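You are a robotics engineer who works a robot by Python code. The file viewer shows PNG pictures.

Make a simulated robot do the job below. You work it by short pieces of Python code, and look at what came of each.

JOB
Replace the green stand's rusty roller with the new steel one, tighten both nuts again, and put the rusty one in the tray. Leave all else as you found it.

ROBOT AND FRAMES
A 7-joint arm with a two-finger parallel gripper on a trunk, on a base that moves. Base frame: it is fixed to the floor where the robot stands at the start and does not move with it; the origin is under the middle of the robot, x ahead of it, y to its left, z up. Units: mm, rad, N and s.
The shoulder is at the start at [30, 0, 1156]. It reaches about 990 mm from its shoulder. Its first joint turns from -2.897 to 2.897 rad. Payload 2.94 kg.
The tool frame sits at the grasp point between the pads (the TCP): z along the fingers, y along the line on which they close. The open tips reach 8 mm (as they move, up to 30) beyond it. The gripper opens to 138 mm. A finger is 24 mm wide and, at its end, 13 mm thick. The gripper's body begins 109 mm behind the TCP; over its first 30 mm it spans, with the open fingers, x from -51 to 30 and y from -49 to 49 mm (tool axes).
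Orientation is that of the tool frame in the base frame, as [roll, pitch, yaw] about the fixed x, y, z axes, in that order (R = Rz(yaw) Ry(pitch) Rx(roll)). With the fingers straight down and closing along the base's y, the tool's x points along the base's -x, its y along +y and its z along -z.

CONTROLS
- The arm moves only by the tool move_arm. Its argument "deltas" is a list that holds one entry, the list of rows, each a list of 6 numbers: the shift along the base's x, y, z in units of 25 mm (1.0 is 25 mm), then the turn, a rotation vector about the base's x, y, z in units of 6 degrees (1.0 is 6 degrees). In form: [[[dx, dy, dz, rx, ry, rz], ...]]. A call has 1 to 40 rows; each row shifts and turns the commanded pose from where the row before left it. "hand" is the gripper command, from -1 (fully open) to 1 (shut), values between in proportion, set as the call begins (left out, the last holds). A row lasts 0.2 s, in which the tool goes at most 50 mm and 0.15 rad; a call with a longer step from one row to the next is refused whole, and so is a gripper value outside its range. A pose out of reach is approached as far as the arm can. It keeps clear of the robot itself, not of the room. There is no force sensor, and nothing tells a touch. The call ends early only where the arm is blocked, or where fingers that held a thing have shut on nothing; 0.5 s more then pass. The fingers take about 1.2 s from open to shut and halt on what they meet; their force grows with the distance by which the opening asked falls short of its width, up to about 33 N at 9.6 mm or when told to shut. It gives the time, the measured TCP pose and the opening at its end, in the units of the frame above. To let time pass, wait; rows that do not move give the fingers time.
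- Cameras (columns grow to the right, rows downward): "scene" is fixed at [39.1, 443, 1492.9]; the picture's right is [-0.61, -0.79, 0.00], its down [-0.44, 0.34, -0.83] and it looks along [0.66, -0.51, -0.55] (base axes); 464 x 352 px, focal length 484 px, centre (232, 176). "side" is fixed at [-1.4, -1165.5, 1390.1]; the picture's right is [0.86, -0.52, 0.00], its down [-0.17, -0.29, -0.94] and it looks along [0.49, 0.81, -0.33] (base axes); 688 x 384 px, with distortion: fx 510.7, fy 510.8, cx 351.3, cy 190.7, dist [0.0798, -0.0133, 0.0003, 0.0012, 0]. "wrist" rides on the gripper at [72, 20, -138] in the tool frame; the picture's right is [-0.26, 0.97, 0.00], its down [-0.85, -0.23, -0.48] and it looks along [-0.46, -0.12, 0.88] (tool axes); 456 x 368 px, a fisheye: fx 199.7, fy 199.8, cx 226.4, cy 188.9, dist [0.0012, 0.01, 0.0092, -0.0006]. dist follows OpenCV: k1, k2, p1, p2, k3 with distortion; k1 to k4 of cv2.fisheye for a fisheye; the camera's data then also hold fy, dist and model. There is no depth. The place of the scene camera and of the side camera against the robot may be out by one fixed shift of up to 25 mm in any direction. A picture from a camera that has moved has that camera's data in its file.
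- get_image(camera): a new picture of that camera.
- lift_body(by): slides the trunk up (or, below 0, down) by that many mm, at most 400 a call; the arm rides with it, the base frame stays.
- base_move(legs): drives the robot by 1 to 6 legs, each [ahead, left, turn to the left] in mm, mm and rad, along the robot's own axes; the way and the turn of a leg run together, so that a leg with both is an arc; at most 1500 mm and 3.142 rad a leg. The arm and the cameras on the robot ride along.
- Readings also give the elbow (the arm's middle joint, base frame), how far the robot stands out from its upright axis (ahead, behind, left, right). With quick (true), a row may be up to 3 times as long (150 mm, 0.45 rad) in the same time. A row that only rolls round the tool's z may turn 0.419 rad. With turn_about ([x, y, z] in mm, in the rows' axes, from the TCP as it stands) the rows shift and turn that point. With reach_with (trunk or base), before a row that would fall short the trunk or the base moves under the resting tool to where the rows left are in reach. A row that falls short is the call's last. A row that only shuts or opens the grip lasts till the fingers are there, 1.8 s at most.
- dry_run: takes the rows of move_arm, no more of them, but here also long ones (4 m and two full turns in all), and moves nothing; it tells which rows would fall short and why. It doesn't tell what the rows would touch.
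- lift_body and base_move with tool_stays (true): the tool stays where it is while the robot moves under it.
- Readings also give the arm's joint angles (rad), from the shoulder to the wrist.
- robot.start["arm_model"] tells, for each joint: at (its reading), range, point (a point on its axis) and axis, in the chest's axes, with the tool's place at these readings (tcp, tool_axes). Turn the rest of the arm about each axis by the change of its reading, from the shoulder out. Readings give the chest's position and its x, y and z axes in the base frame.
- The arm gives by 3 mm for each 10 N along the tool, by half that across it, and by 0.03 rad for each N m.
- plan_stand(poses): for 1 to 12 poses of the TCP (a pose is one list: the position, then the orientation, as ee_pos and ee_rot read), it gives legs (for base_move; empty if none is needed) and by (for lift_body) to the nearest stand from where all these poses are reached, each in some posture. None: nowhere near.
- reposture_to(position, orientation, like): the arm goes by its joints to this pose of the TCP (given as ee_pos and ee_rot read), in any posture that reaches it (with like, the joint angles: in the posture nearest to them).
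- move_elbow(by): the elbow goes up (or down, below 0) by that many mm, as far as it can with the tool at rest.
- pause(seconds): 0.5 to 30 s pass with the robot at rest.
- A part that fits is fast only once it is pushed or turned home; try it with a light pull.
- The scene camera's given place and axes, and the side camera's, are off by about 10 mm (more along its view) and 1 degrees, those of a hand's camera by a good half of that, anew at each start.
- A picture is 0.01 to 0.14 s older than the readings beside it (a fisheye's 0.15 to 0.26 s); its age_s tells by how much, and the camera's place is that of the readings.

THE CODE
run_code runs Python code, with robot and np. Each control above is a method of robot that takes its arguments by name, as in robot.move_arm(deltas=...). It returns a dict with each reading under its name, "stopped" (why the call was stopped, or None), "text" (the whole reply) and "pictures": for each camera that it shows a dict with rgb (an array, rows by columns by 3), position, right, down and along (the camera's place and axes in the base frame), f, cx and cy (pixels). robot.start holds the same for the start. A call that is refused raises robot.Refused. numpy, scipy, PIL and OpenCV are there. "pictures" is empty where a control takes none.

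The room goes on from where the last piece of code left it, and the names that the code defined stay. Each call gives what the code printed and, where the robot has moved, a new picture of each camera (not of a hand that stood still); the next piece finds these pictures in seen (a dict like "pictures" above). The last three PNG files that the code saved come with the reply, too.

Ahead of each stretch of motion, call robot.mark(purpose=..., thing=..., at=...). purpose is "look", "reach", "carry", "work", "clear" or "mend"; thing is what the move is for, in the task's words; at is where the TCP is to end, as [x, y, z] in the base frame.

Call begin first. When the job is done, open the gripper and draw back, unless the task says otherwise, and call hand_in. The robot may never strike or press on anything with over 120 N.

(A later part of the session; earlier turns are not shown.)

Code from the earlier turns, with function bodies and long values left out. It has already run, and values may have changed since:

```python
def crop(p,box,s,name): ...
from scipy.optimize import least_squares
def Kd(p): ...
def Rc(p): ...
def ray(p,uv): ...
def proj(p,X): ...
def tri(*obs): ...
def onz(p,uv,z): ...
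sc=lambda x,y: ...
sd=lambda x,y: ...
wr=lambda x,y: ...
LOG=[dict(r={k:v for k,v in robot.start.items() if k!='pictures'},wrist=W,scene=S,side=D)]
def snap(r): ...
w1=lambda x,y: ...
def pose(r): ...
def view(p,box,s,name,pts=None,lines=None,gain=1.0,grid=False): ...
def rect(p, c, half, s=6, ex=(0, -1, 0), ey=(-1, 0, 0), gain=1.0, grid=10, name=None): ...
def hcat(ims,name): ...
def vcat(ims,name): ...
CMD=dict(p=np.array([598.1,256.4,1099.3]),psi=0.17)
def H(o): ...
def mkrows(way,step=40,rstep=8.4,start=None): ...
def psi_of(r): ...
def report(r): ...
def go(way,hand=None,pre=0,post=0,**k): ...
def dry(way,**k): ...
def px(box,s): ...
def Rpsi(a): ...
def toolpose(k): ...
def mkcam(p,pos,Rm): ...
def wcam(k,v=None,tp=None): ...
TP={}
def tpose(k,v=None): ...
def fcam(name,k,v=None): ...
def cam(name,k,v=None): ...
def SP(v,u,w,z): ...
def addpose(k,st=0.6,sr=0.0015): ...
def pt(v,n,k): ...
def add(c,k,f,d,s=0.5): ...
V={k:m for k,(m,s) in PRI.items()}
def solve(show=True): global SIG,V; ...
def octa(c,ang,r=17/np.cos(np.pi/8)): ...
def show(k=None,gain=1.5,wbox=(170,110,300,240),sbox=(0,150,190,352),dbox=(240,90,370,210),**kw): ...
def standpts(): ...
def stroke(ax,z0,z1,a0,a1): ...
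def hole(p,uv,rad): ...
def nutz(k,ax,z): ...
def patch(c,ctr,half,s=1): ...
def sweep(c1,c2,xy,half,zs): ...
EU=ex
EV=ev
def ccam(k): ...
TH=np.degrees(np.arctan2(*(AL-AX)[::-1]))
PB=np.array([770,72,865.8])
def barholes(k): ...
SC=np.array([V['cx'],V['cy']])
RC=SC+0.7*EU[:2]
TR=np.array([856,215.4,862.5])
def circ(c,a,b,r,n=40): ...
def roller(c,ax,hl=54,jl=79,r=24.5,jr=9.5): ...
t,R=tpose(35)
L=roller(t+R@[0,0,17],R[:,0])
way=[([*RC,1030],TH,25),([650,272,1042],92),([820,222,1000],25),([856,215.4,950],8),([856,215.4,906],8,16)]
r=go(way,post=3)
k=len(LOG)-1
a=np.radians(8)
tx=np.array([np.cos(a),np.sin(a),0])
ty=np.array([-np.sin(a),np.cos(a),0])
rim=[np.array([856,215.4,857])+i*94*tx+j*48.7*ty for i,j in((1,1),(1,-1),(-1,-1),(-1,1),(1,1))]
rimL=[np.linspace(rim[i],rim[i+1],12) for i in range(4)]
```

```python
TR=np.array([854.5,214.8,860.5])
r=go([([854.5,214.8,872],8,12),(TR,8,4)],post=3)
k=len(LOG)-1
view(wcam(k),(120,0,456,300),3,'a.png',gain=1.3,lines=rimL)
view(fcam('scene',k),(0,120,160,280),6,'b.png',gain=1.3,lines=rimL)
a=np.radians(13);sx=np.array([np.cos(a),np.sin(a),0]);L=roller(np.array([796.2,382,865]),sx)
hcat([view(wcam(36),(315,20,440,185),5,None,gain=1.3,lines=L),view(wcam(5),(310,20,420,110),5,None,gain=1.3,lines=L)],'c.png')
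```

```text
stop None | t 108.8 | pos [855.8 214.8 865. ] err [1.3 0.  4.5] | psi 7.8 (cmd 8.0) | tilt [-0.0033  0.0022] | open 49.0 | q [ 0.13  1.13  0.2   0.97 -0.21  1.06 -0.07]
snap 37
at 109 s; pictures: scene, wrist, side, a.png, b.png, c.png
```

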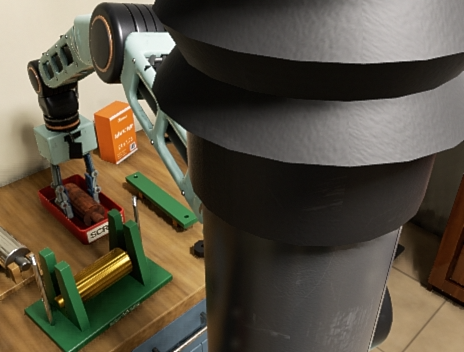

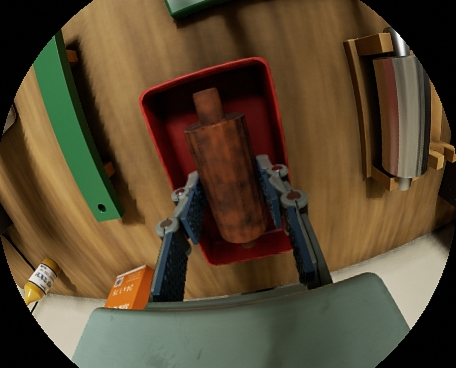

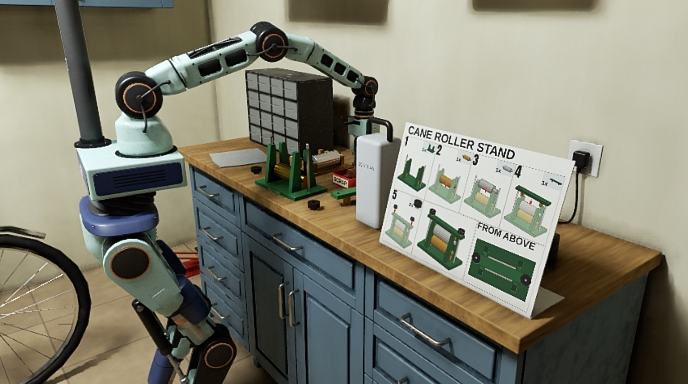

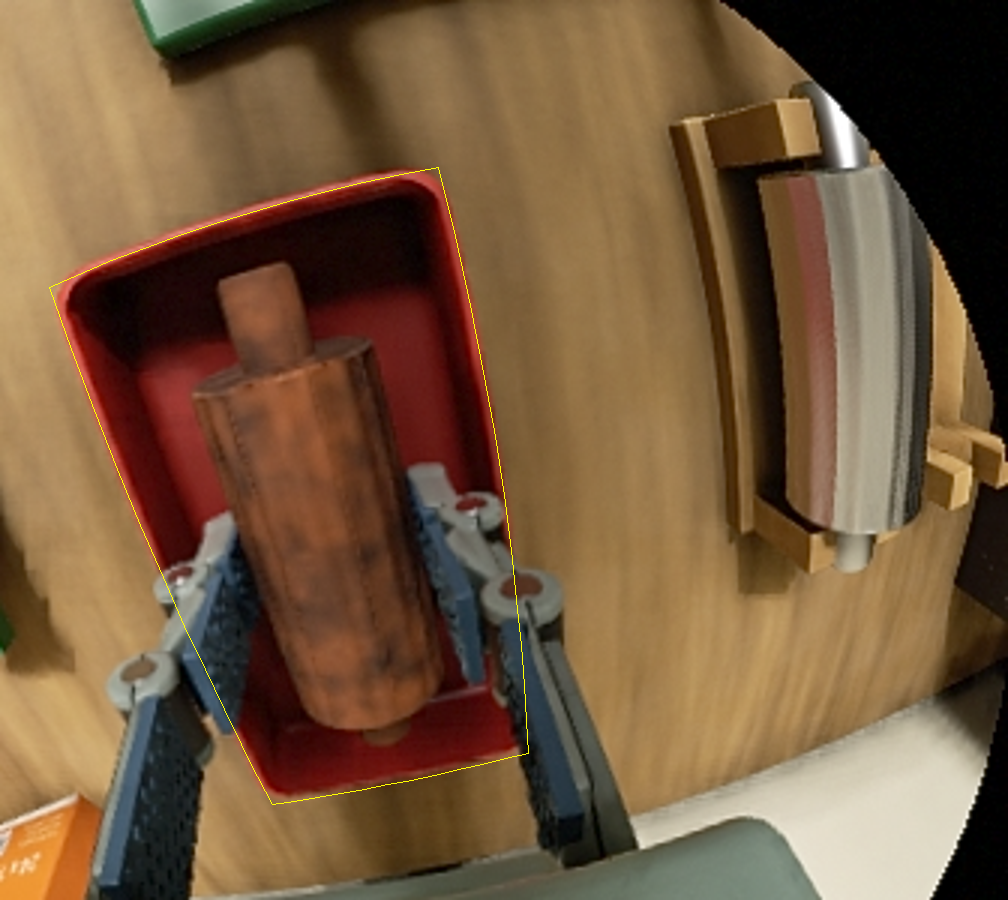

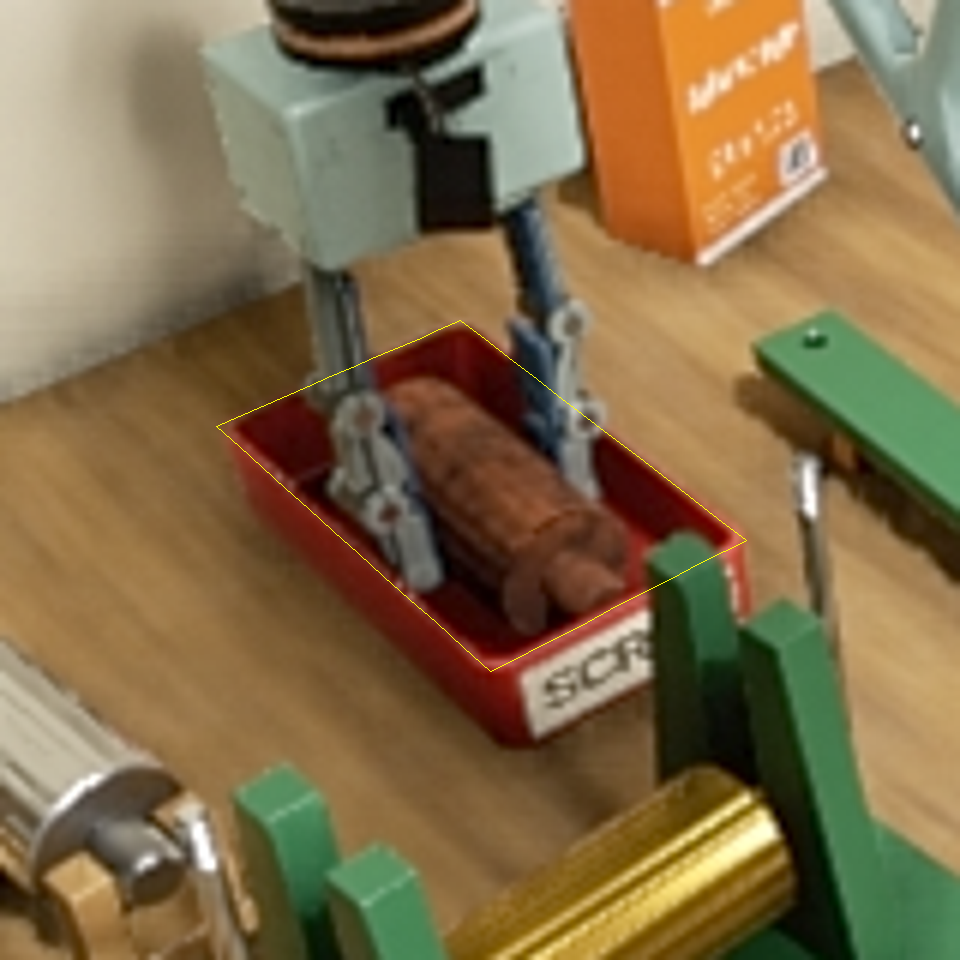

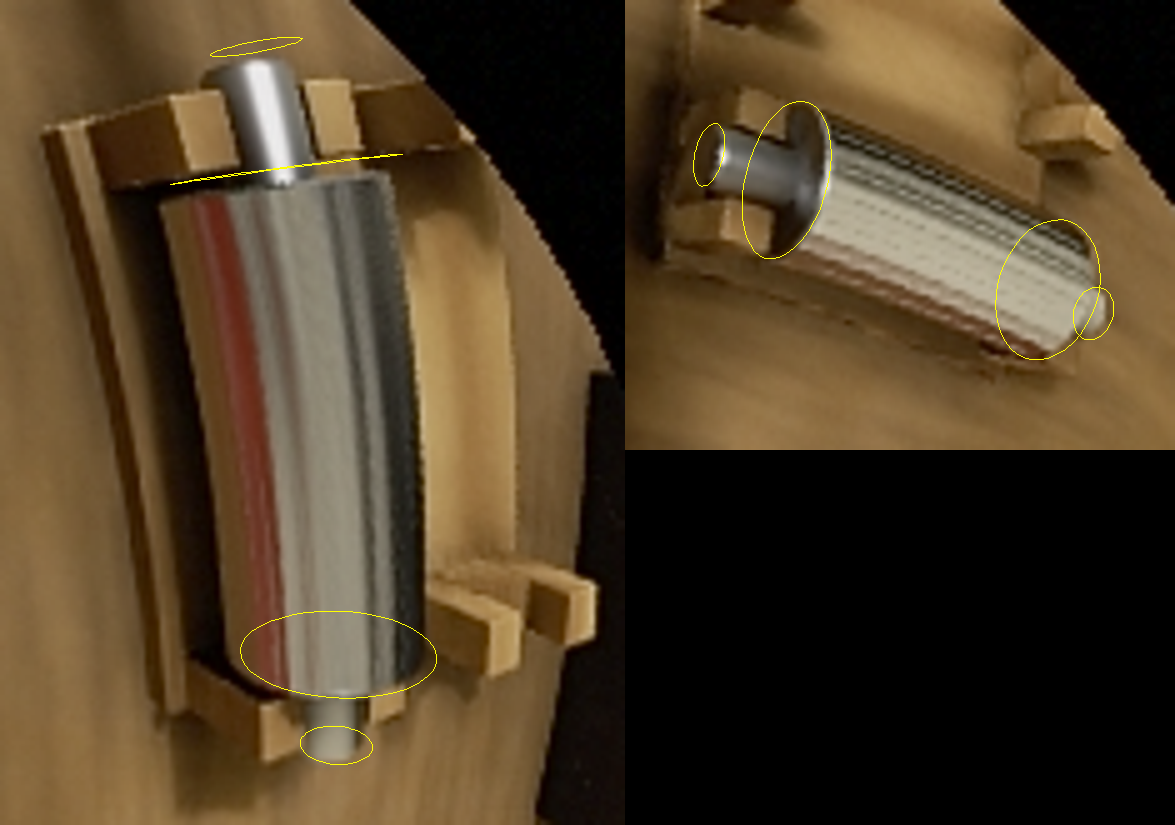

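```python
LOG[37]['contact']=True;TP.pop(37,None)
ST=np.array([797.5,381.5,862.5]);SA=12.5
robot.mark(purpose='clear',thing='rusty roller',at=[854.5,214.8,915])
r=go([([854.5,214.8,875],8,8),([854.5,214.8,915],8,20)],hand=H(55),pre=1)
robot.mark(purpose='reach',thing='steel roller',at=[*ST[:2],879.5])
r=go([([848,235,950],8.5),([803,365,955],12),([*ST[:2],930],SA,16)],hand=H(72),post=3)
k=len(LOG)-1
a=np.radians(SA);sx=np.array([np.cos(a),np.sin(a),0]);L=roller(ST,sx)
view(wcam(k),(170,70,290,230),7,'a.png',gain=1.3,lines=L)
view(fcam('scene',k),(0,150,150,300),6,'b.png',gain=1.3,lines=L+rimL)
hcat([view(wcam(36),(315,20,440,185),5,None,gain=1.3,lines=L),view(wcam(37),(335,20,456,200),5,None,gain=1.3,lines=L)],'c.png')
```

```text
stop None | t 111.3 | pos [854.7 214.4 916.7] err [ 0.2 -0.4  1.7] | psi 7.8 (cmd 8.0) | tilt [-0.0033  0.0022] | open 55.7 | q [ 0.13  1.06  0.21  0.96 -0.2   1.14 -0.08]
snap 38
stop None | t 113.5 | pos [798.5 380.9 929.5] err [ 1.  -0.6 -0.5] | psi 12.1 (cmd 12.5) | tilt [-0.0001  0.0006] | open 72.5 | q [-0.09  0.91  0.26  1.22 -0.23  1.04  0.16]
snap 39
at 114 s; pictures: scene, wrist, side, a.png, b.png, c.png
```

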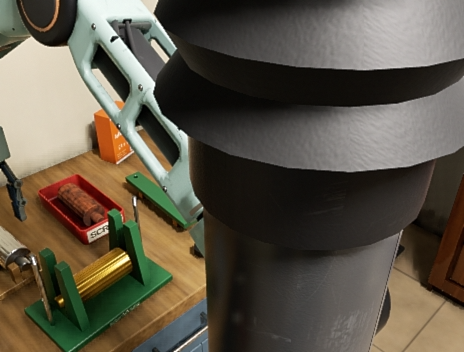

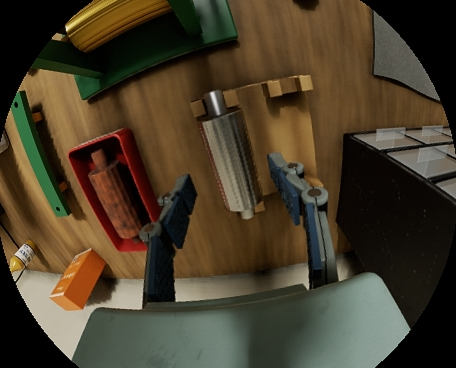

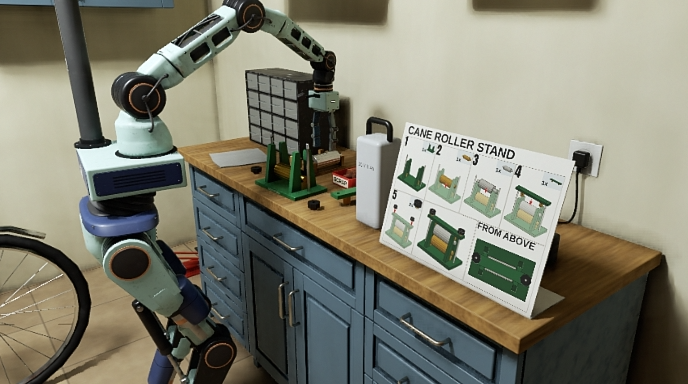

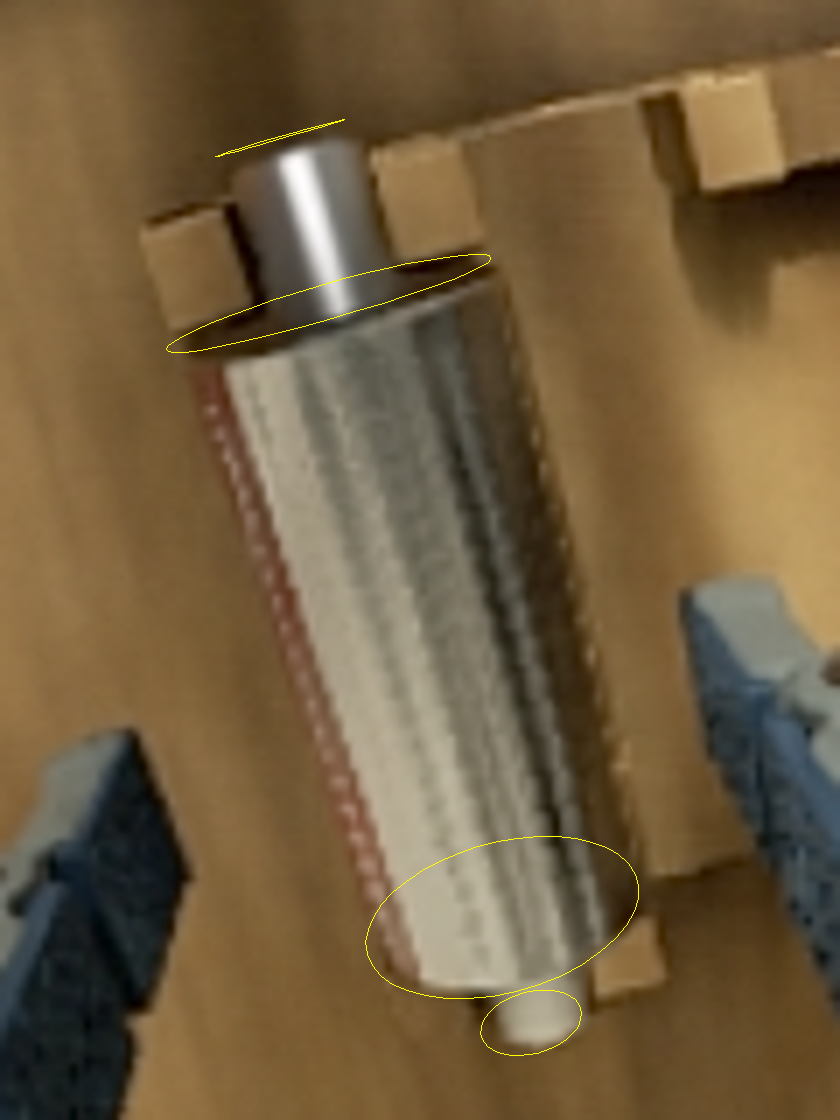

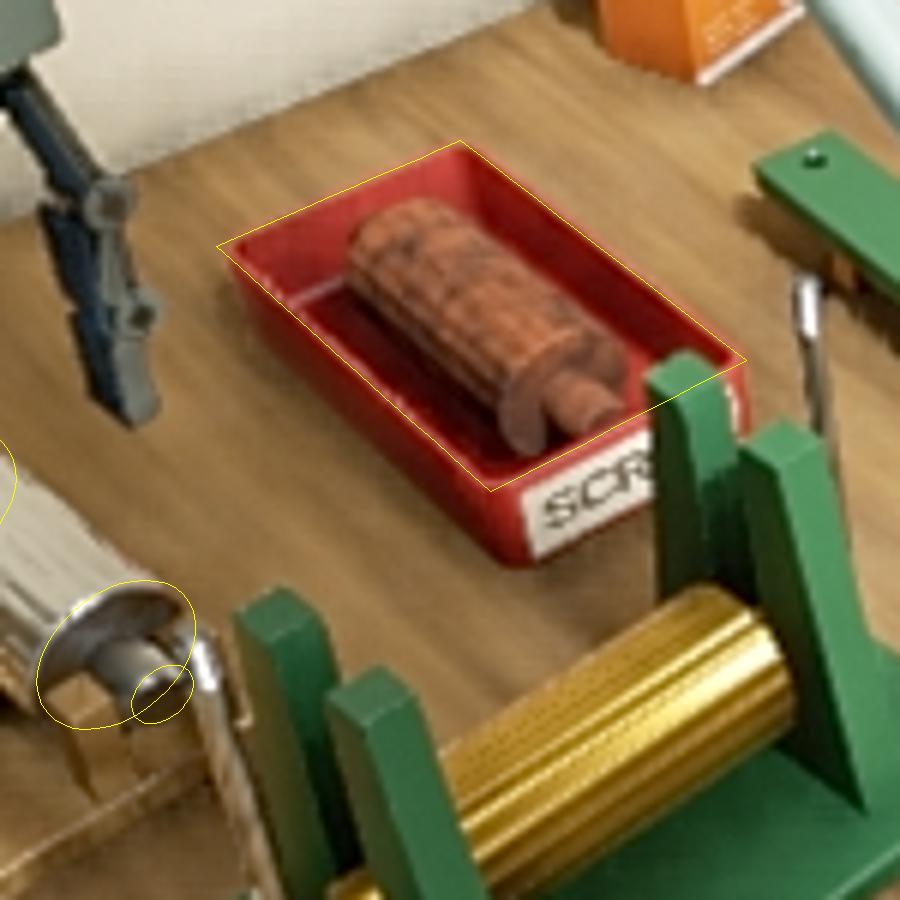

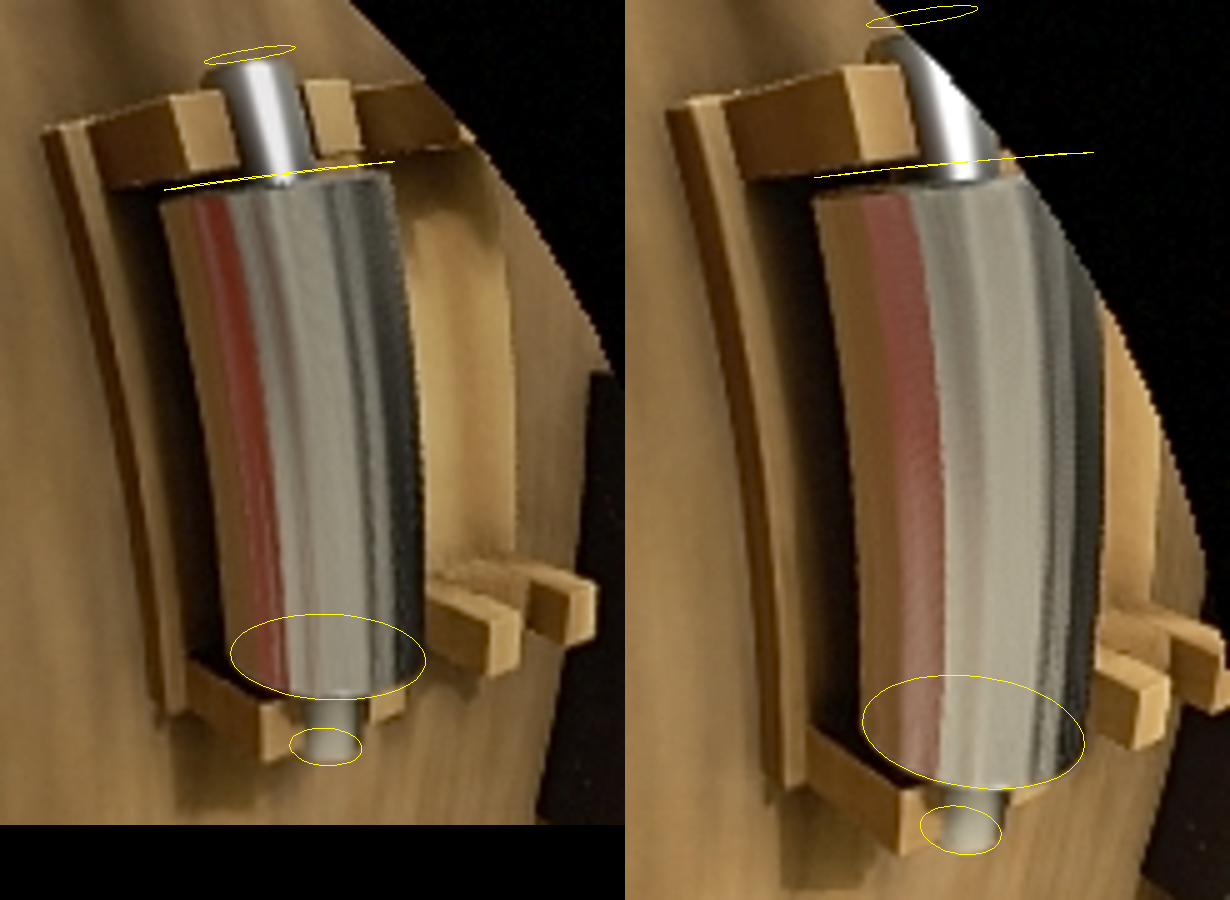

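```python
def dcurve(c,P3,uv):
    q=proj(c,P3);a=q[:-1];b=q[1:];d=b-a;t=np.clip(((uv-a)*d).sum(1)/((d*d).sum(1)+1e-12),0,1);return np.linalg.norm(a+t[:,None]*d-uv,axis=1).min()
f39=px((170,70),7);f36=px((315,20),5);f5=px((310,20),5);fs=px((0,150),6)
c39,c36,c5,cs=wcam(39),wcam(36),wcam(5),fcam('scene',39)
# circles: 0 near barrel,1 near journal,2 far barrel,3 far journal
ctr=[(c39,1,f39(295,153)),(c36,1,f36(250,66)),(c36,0,f36(275,187)),(c5,1,f5(88,157)),(cs,1,fs(158,688)),(c39,0,f39(342,314))]
onc=[(c39,0,f39(338,338)),(c39,2,f39(470,992)),(c39,2,f39(560,975)),(c39,2,f39(410,980)),(c39,3,f39(535,1048)),(c36,2,f36(330,697)),(c36,3,f36(330,762)),(c36,2,f36(226,655)),(c36,2,f36(425,655)),(c5,3,f5(484,310))]
def rs(x):
    a=np.radians(x[3]);ax=np.array([np.cos(a),np.sin(a),0]);L=roller(x[:3],ax,x[4],x[5],24.5,9);o=[]
    for c,i,uv in ctr:o+=list(proj(c,L[i][:-1].mean(0))[0]-uv)
    for c,i,uv in onc:o.append(dcurve(c,L[i],np.array(uv)))
    o.append(proj(c39,L[3][:-1].mean(0))[0][0]-f39(537,1015)[0])
    return o
o=least_squares(rs,[*ST,SA,53,77]);print(o.x.round(1),o.fun.round(1))
x=o.x;a=np.radians(x[3]);L=roller(x[:3],[np.cos(a),np.sin(a),0],x[4],x[5],24.5,9)
print(tpose(39)[0],CMD)
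hcat([view(c39,(170,70,290,230),6,None,gain=1.5,lines=L),view(c36,(315,20,440,185),5,None,gain=1.3,lines=L)],'a.png')
```

```text
[798.8 382.8 860.8  12.6  52.8  78.1] [-0.5 -0.1  0.1  0.4  0.6  0.2  0.1  0.2 -0.2  1.4 -0.4  0.   0.2  0.1
  0.4  0.4  0.1  0.   0.1  0.9  0.3  0.5 -0.1]
[797.97822562 381.13462021 930.17612843] {'p': array([797.5, 381.5, 930. ]), 'psi': 12.5}
at 114 s; pictures: a.png
```

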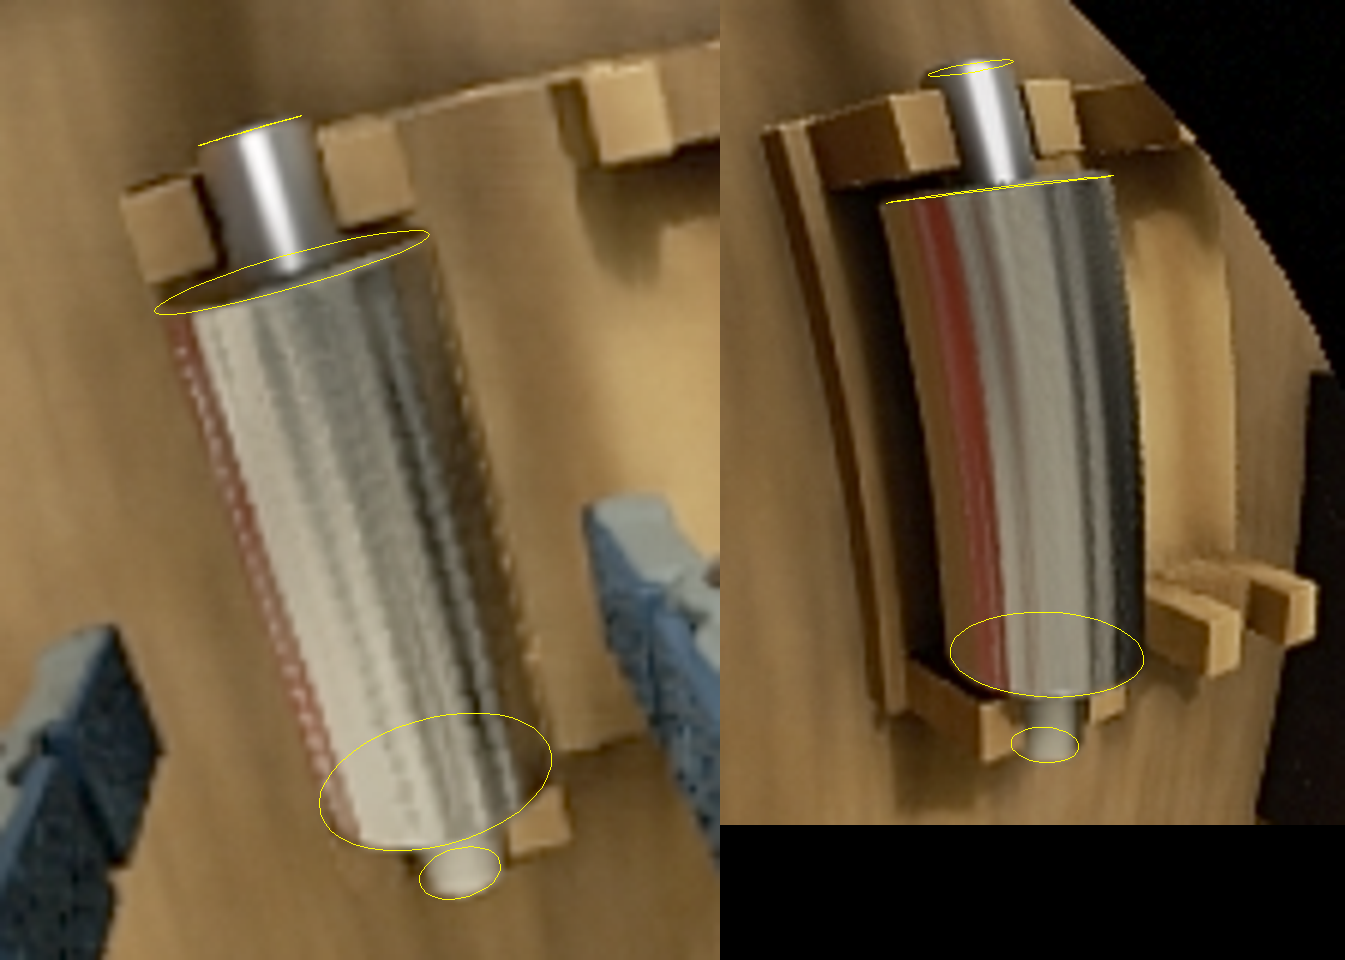

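```python
G=np.array([798.3,383.2,877.6])
robot.mark(purpose='reach',thing='steel roller',at=list(G))
r=go([(G+[0,0,25],12.7,15),(G,12.7,12)])
r=go([(G,12.7)],hand=1,post=1)
robot.mark(purpose='carry',thing='steel roller',at=[*RC,934])
if 44<r['opening']<55:
    r=go([(G+[0,0,8],12.7,4),(G+[0,0,50],12.7,14)],post=1)
k=len(LOG)-1
def inhand(j,dx=0,dz=17,**kw):
    t,R=tpose(j);return view(wcam(j),(165,70,295,265),5,None,gain=1.5,lines=roller(t+R@[dx,0,dz],R[:,0],53.5,78.7,24.5,9),**kw)
hcat([inhand(35),inhand(k)],'a.png')
```

```text
stop None | t 114.9 | pos [799.3 382.8 877.9] err [ 1.  -0.4  0.3] | psi 12.8 (cmd 12.7) | tilt [-0.0001  0.0006] | open 72.5 | q [-0.1   0.99  0.24  1.23 -0.24  0.96  0.16]
snap 40
stop None | t 116.1 | pos [798.6 383.6 879. ] err [0.3 0.4 1.4] | psi 12.8 (cmd 12.7) | tilt [-0.0006  0.0025] | open 49.4 | q [-0.1   0.99  0.24  1.23 -0.24  0.95  0.16]
snap 41
stop None | t 118.3 | pos [798.2 382.6 929.3] err [-0.1 -0.6  1.7] | psi 12.8 (cmd 12.7) | tilt [-0.0001  0.0006] | open 49.4 | q [-0.1   0.91  0.25  1.22 -0.23  1.03  0.15]
snap 42
at 118 s; pictures: scene, wrist, side, a.png
```

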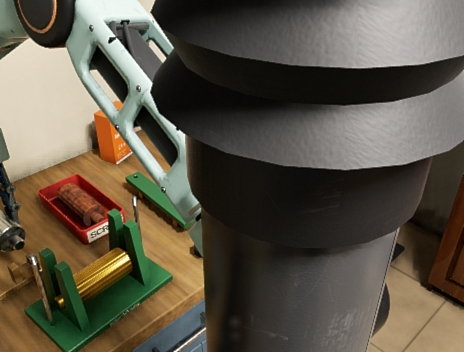

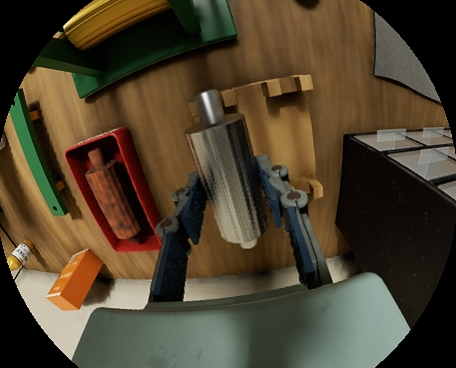

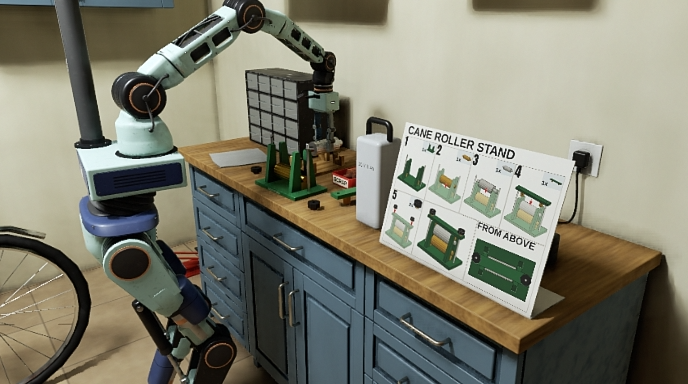

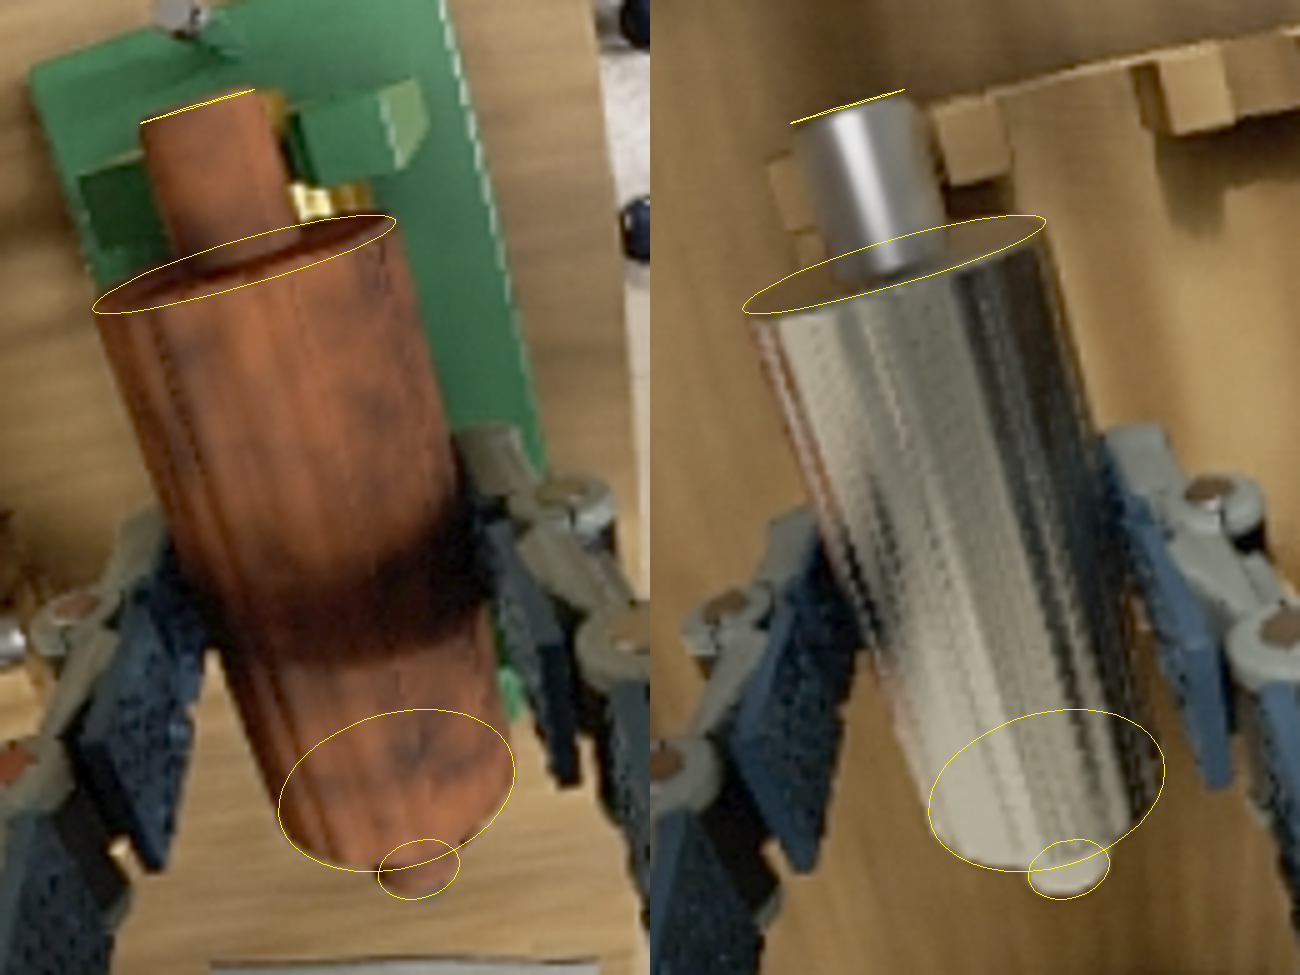

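```python
RC2=SC+0.3*EU[:2]
r=go([([785,375,1010],28),([740,350,1045],50),([635,288,1042],96),([*RC2,1025],TH),([*RC2,1005],TH,10)],post=3)
k=len(LOG)-1
hcat([view(wcam(j),(160,50,300,270),4,None,gain=1.5,pts=standpts()[4:-2]+[pt(V,'rod R',0)]) for j in (35,k)],'a.png')
vcat([view(fcam('scene',j),(15,180,155,275),6,None,gain=1.3,lines=roller(np.array([*SC,988]),EU,53.5,78.7,24.5,9)) for j in (35,k)],'b.png')
hcat([view(fcam('side',j),(260,110,325,170),9,None,gain=1.3,lines=roller(np.array([*SC,988]),EU,53.5,78.7,24.5,9)) for j in (35,k)],'c.png')
```

```text
stop None | t 121.9 | pos [ 618.3  277.5 1007.4] err [1.1 0.2 2.4] | psi 101.8 (cmd 102.0) | tilt [ 0.0008 -0.0009] | open 49.4 | q [ 0.45  0.37  0.65  2.   -0.29  0.86 -1.42]
snap 43
at 122 s; pictures: scene, wrist, side, a.png, b.png, c.png
```

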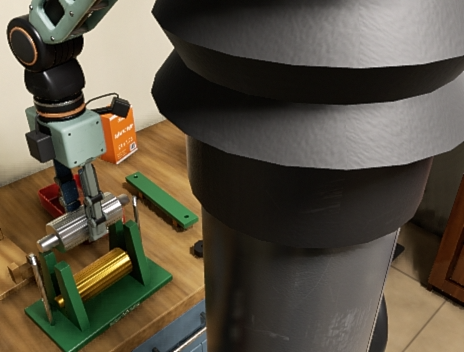

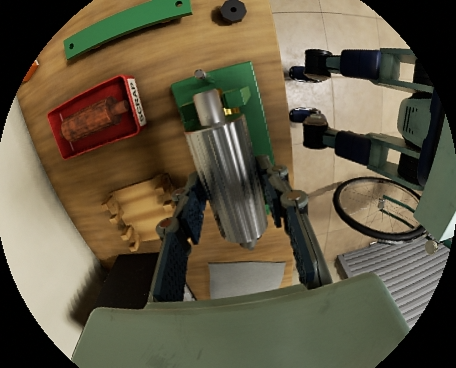

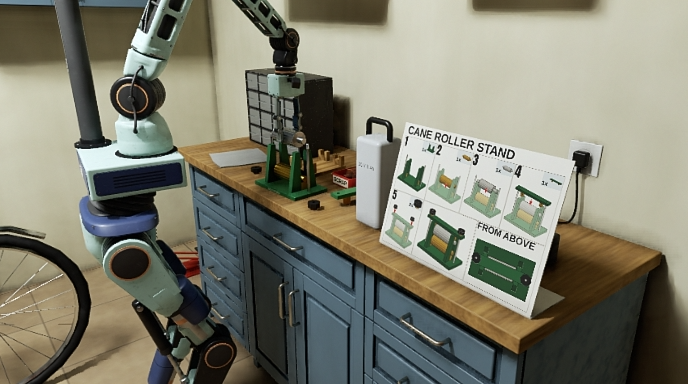

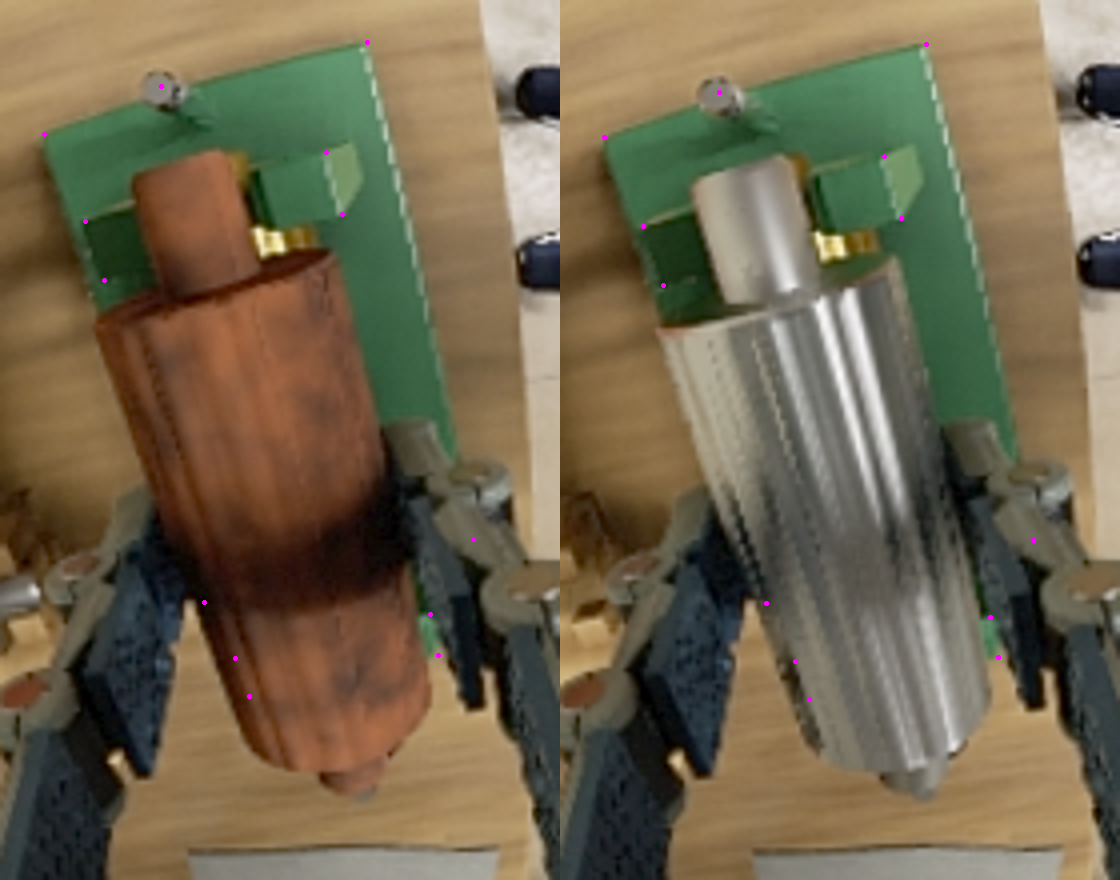

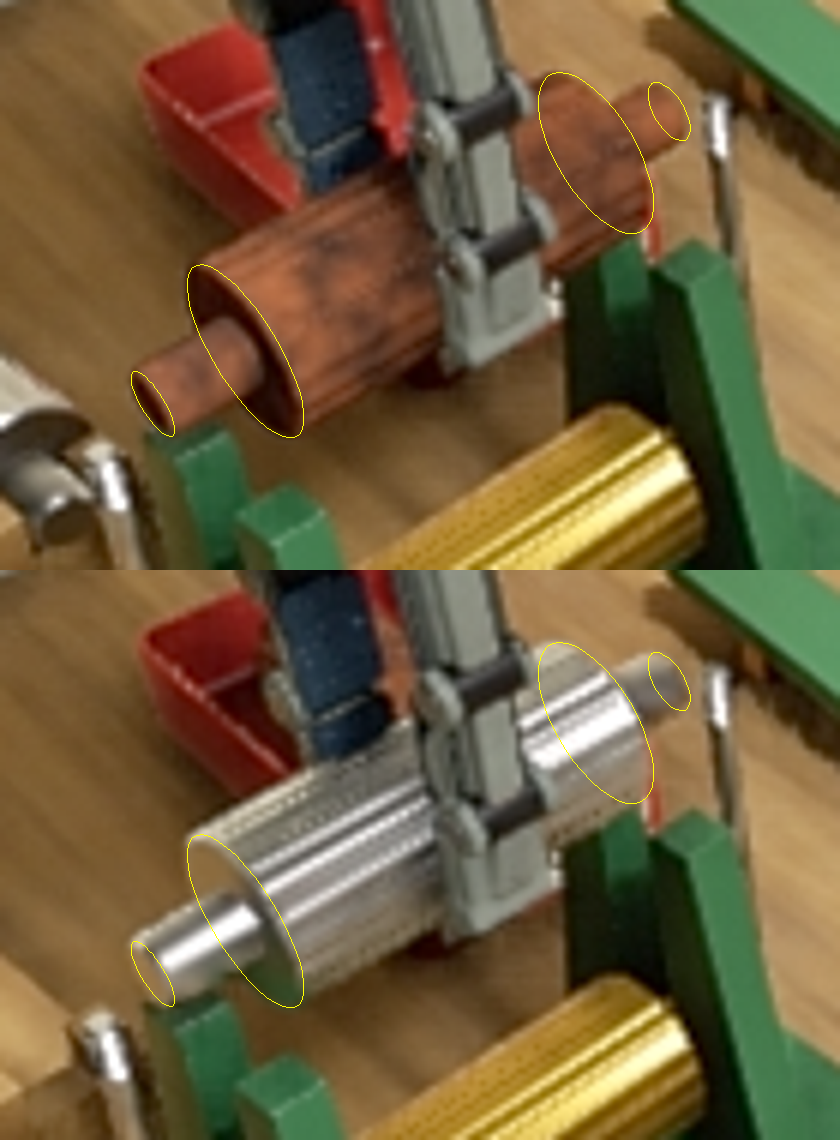

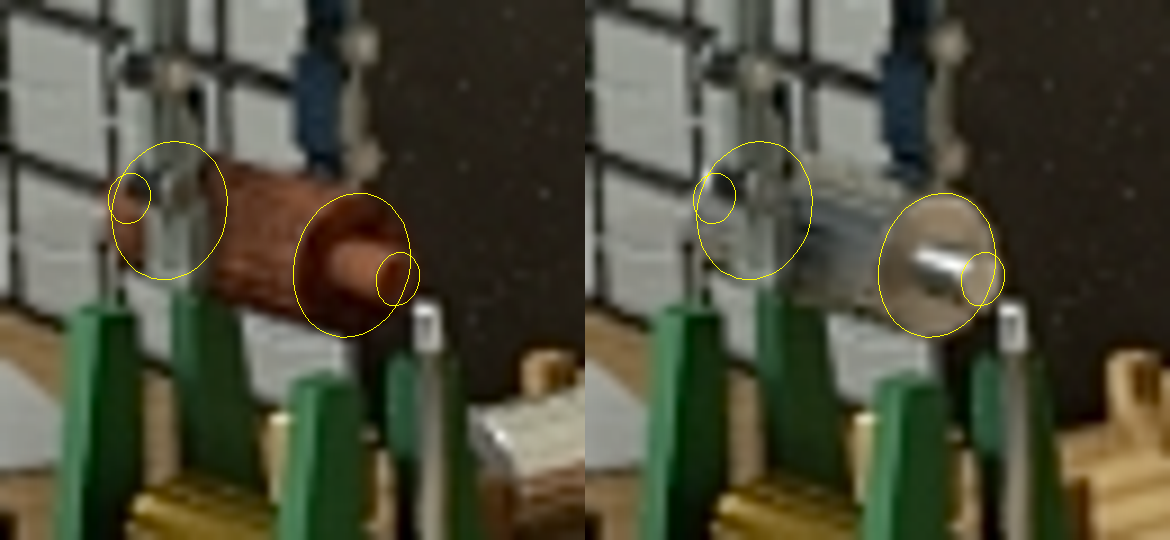

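```python
r=go([([*RC2,955],TH,7),([*RC2,941],TH,7),([*RC2,933.5],TH,3)],post=3);LOG[-1]['contact']=True
k=len(LOG)-1
hcat([view(wcam(j),(150,40,310,300),3,None,gain=1.5) for j in (34,k)],'a.png')
hcat([view(fcam('scene',j),(15,190,175,340),4,None,gain=1.3,lines=roller(np.array([*SC,917]),EU,53.5,78.7,24.5,9)) for j in (34,k)],'b.png')
hcat([view(fcam('side',j),(260,130,325,200),9,None,gain=1.3) for j in (34,k)],'c.png')
```

```text
stop None | t 125.2 | pos [618.2 276.6 935.2] err [ 1.  -0.7  1.7] | psi 101.8 (cmd 102.0) | tilt [ 0.0008 -0.0009] | open 49.4 | q [ 0.37  0.5   0.56  2.05 -0.42  0.69 -1.31]
snap 44
at 125 s; pictures: scene, wrist, side, a.png, b.png, c.png
```

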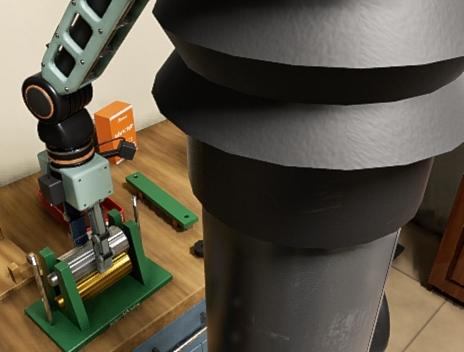

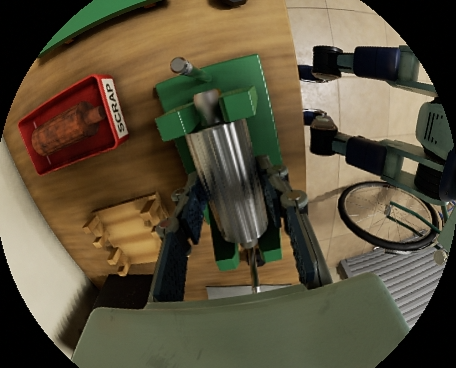

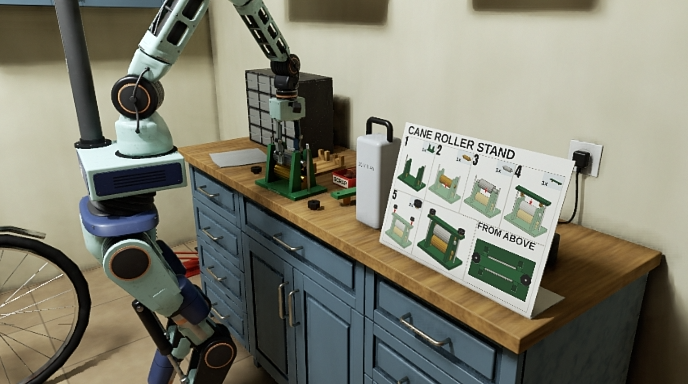

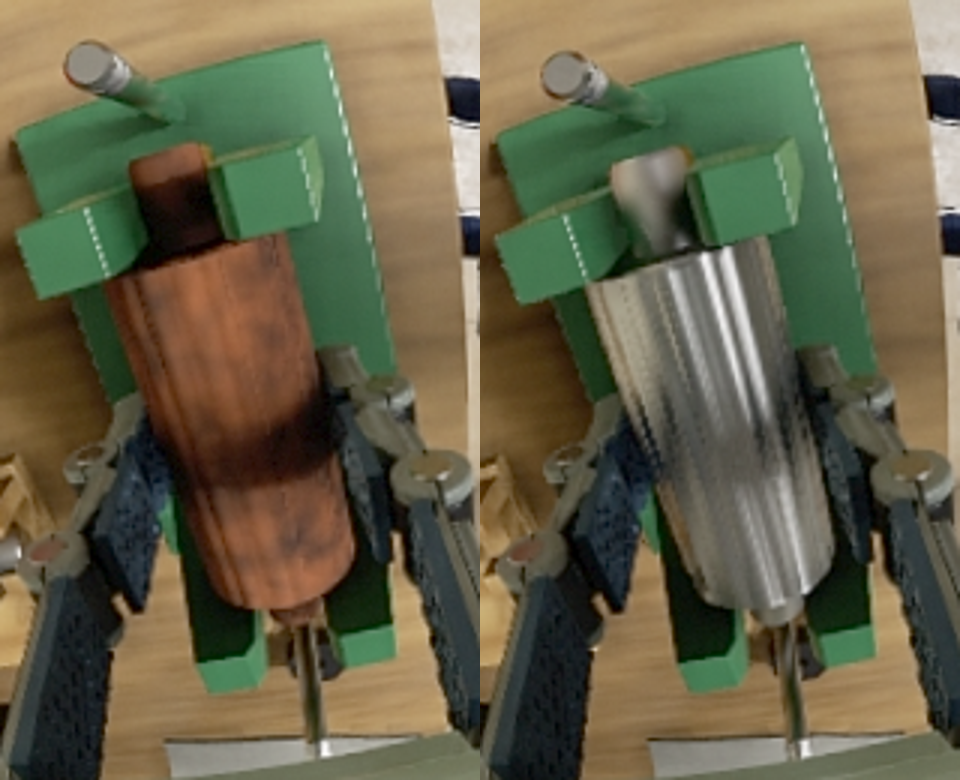

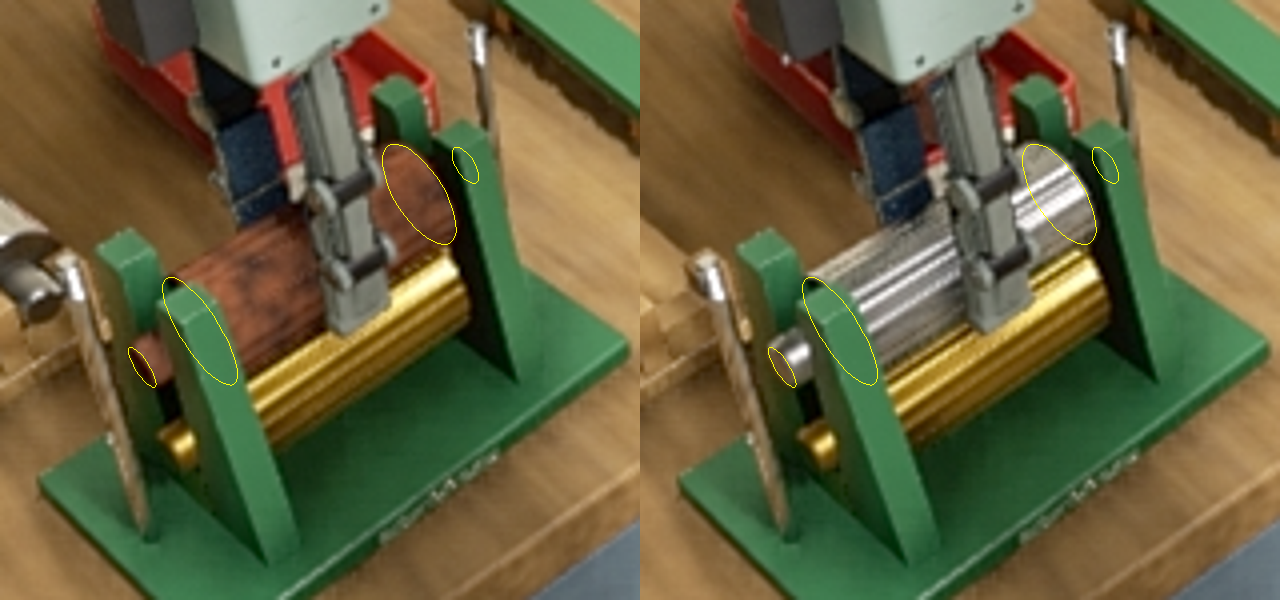

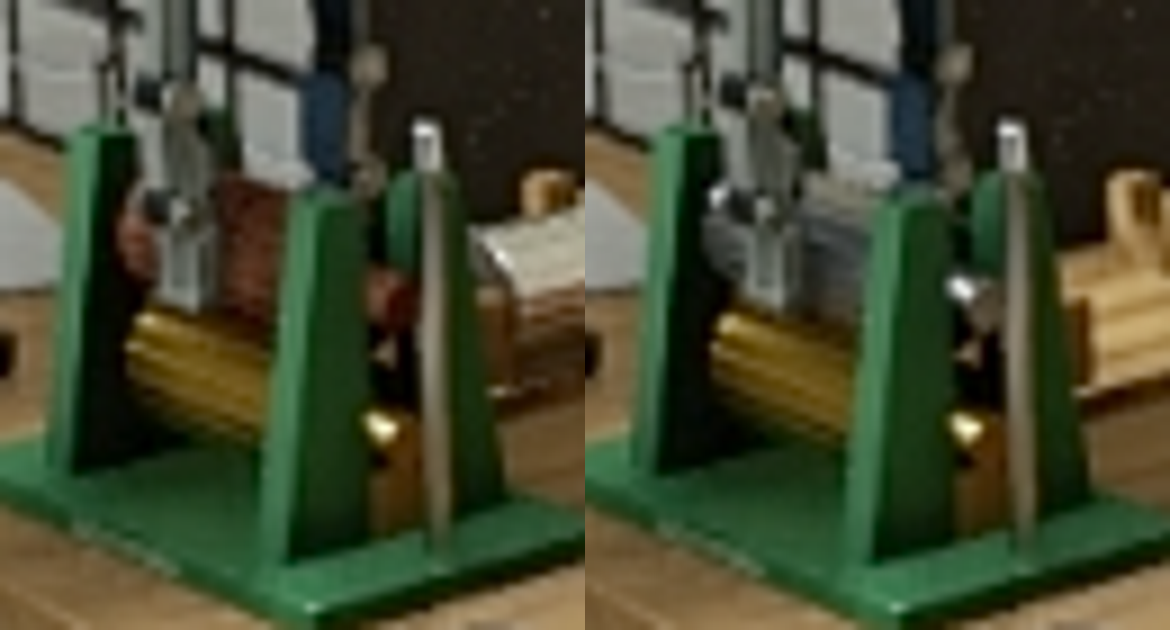

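```python
robot.mark(purpose='clear',thing='steel roller',at=[*RC2,990])
r=go([([*RC2,990],TH,20)],hand=H(66),pre=1)
kk=len(LOG)-1
PB2=np.array([770,72,866.6])
robot.mark(purpose='reach',thing='top bar',at=list(PB2))
r=go([([*RC2,1020],TH-5),([640,252,1045],84),([752,95,1010],20),([770,72,950],5),([770,72,895],5),(PB2,5,12)],post=3)
k=len(LOG)-1
def hole2(p,uv,rad):
    a=p['rgb'].astype(float);g=(a[...,1]-a[...,0]);uv=np.array(uv,float);Y,X=np.mgrid[0:g.shape[0],0:g.shape[1]]
    for it in range(5):
        m=((X-uv[0])/rad[0])**2+((Y-uv[1])/rad[1])**2<=1
        bg=np.percentile(g[m],80);w=np.clip((bg*0.8-g[m])/(bg*0.5),0,1);uv=np.array([(X[m]*w).sum(),(Y[m]*w).sum()])/w.sum()
    return uv
def barh(j): return [hole2(LOG[j]['wrist'],(196.5,71),(11,11)).round(2),hole2(LOG[j]['wrist'],(251.5,257),(7.5,6)).round(2)]
for j in (29,30,31,k):print(j,barh(j))
hcat([view(wcam(j),(150,30,300,290),3,None,gain=1.5) for j in (29,k)],'a.png')
hcat([view(fcam('scene',j),(15,190,175,340),4,None,gain=1.3,lines=roller(np.array([*SC,917]),EU,53.5,78.7,24.5,9),pts=standpts()[4:-2]) for j in (30,k)],'b.png')
```

```text
stop None | t 126.9 | pos [617.  275.7 991.2] err [-0.2 -1.6  1.2] | psi 102.3 (cmd 102.0) | tilt [ 0.003  -0.0014] | open 65.7 | q [ 0.44  0.39  0.63  2.02 -0.32  0.82 -1.4 ]
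snap 45
stop None | t 131.2 | pos [769.6  71.7 868.4] err [-0.4 -0.3  1.8] | psi 4.9 (cmd 5.0) | tilt [-0.0038 -0.0029] | open 65.7 | q [ 0.37  0.94  0.14  1.35 -0.16  0.87 -0.26]
snap 46
29 [array([196.95,  70.89]), array([251.56, 257.13])]
30 [array([196.56,  71.18]), array([252.08, 258.16])]
31 [array([196.65,  71.06]), array([251.6 , 256.95])]
46 [array([197.48,  71.59]), array([251.69, 256.14])]
at 131 s; pictures: scene, wrist, side, a.png, b.png
```

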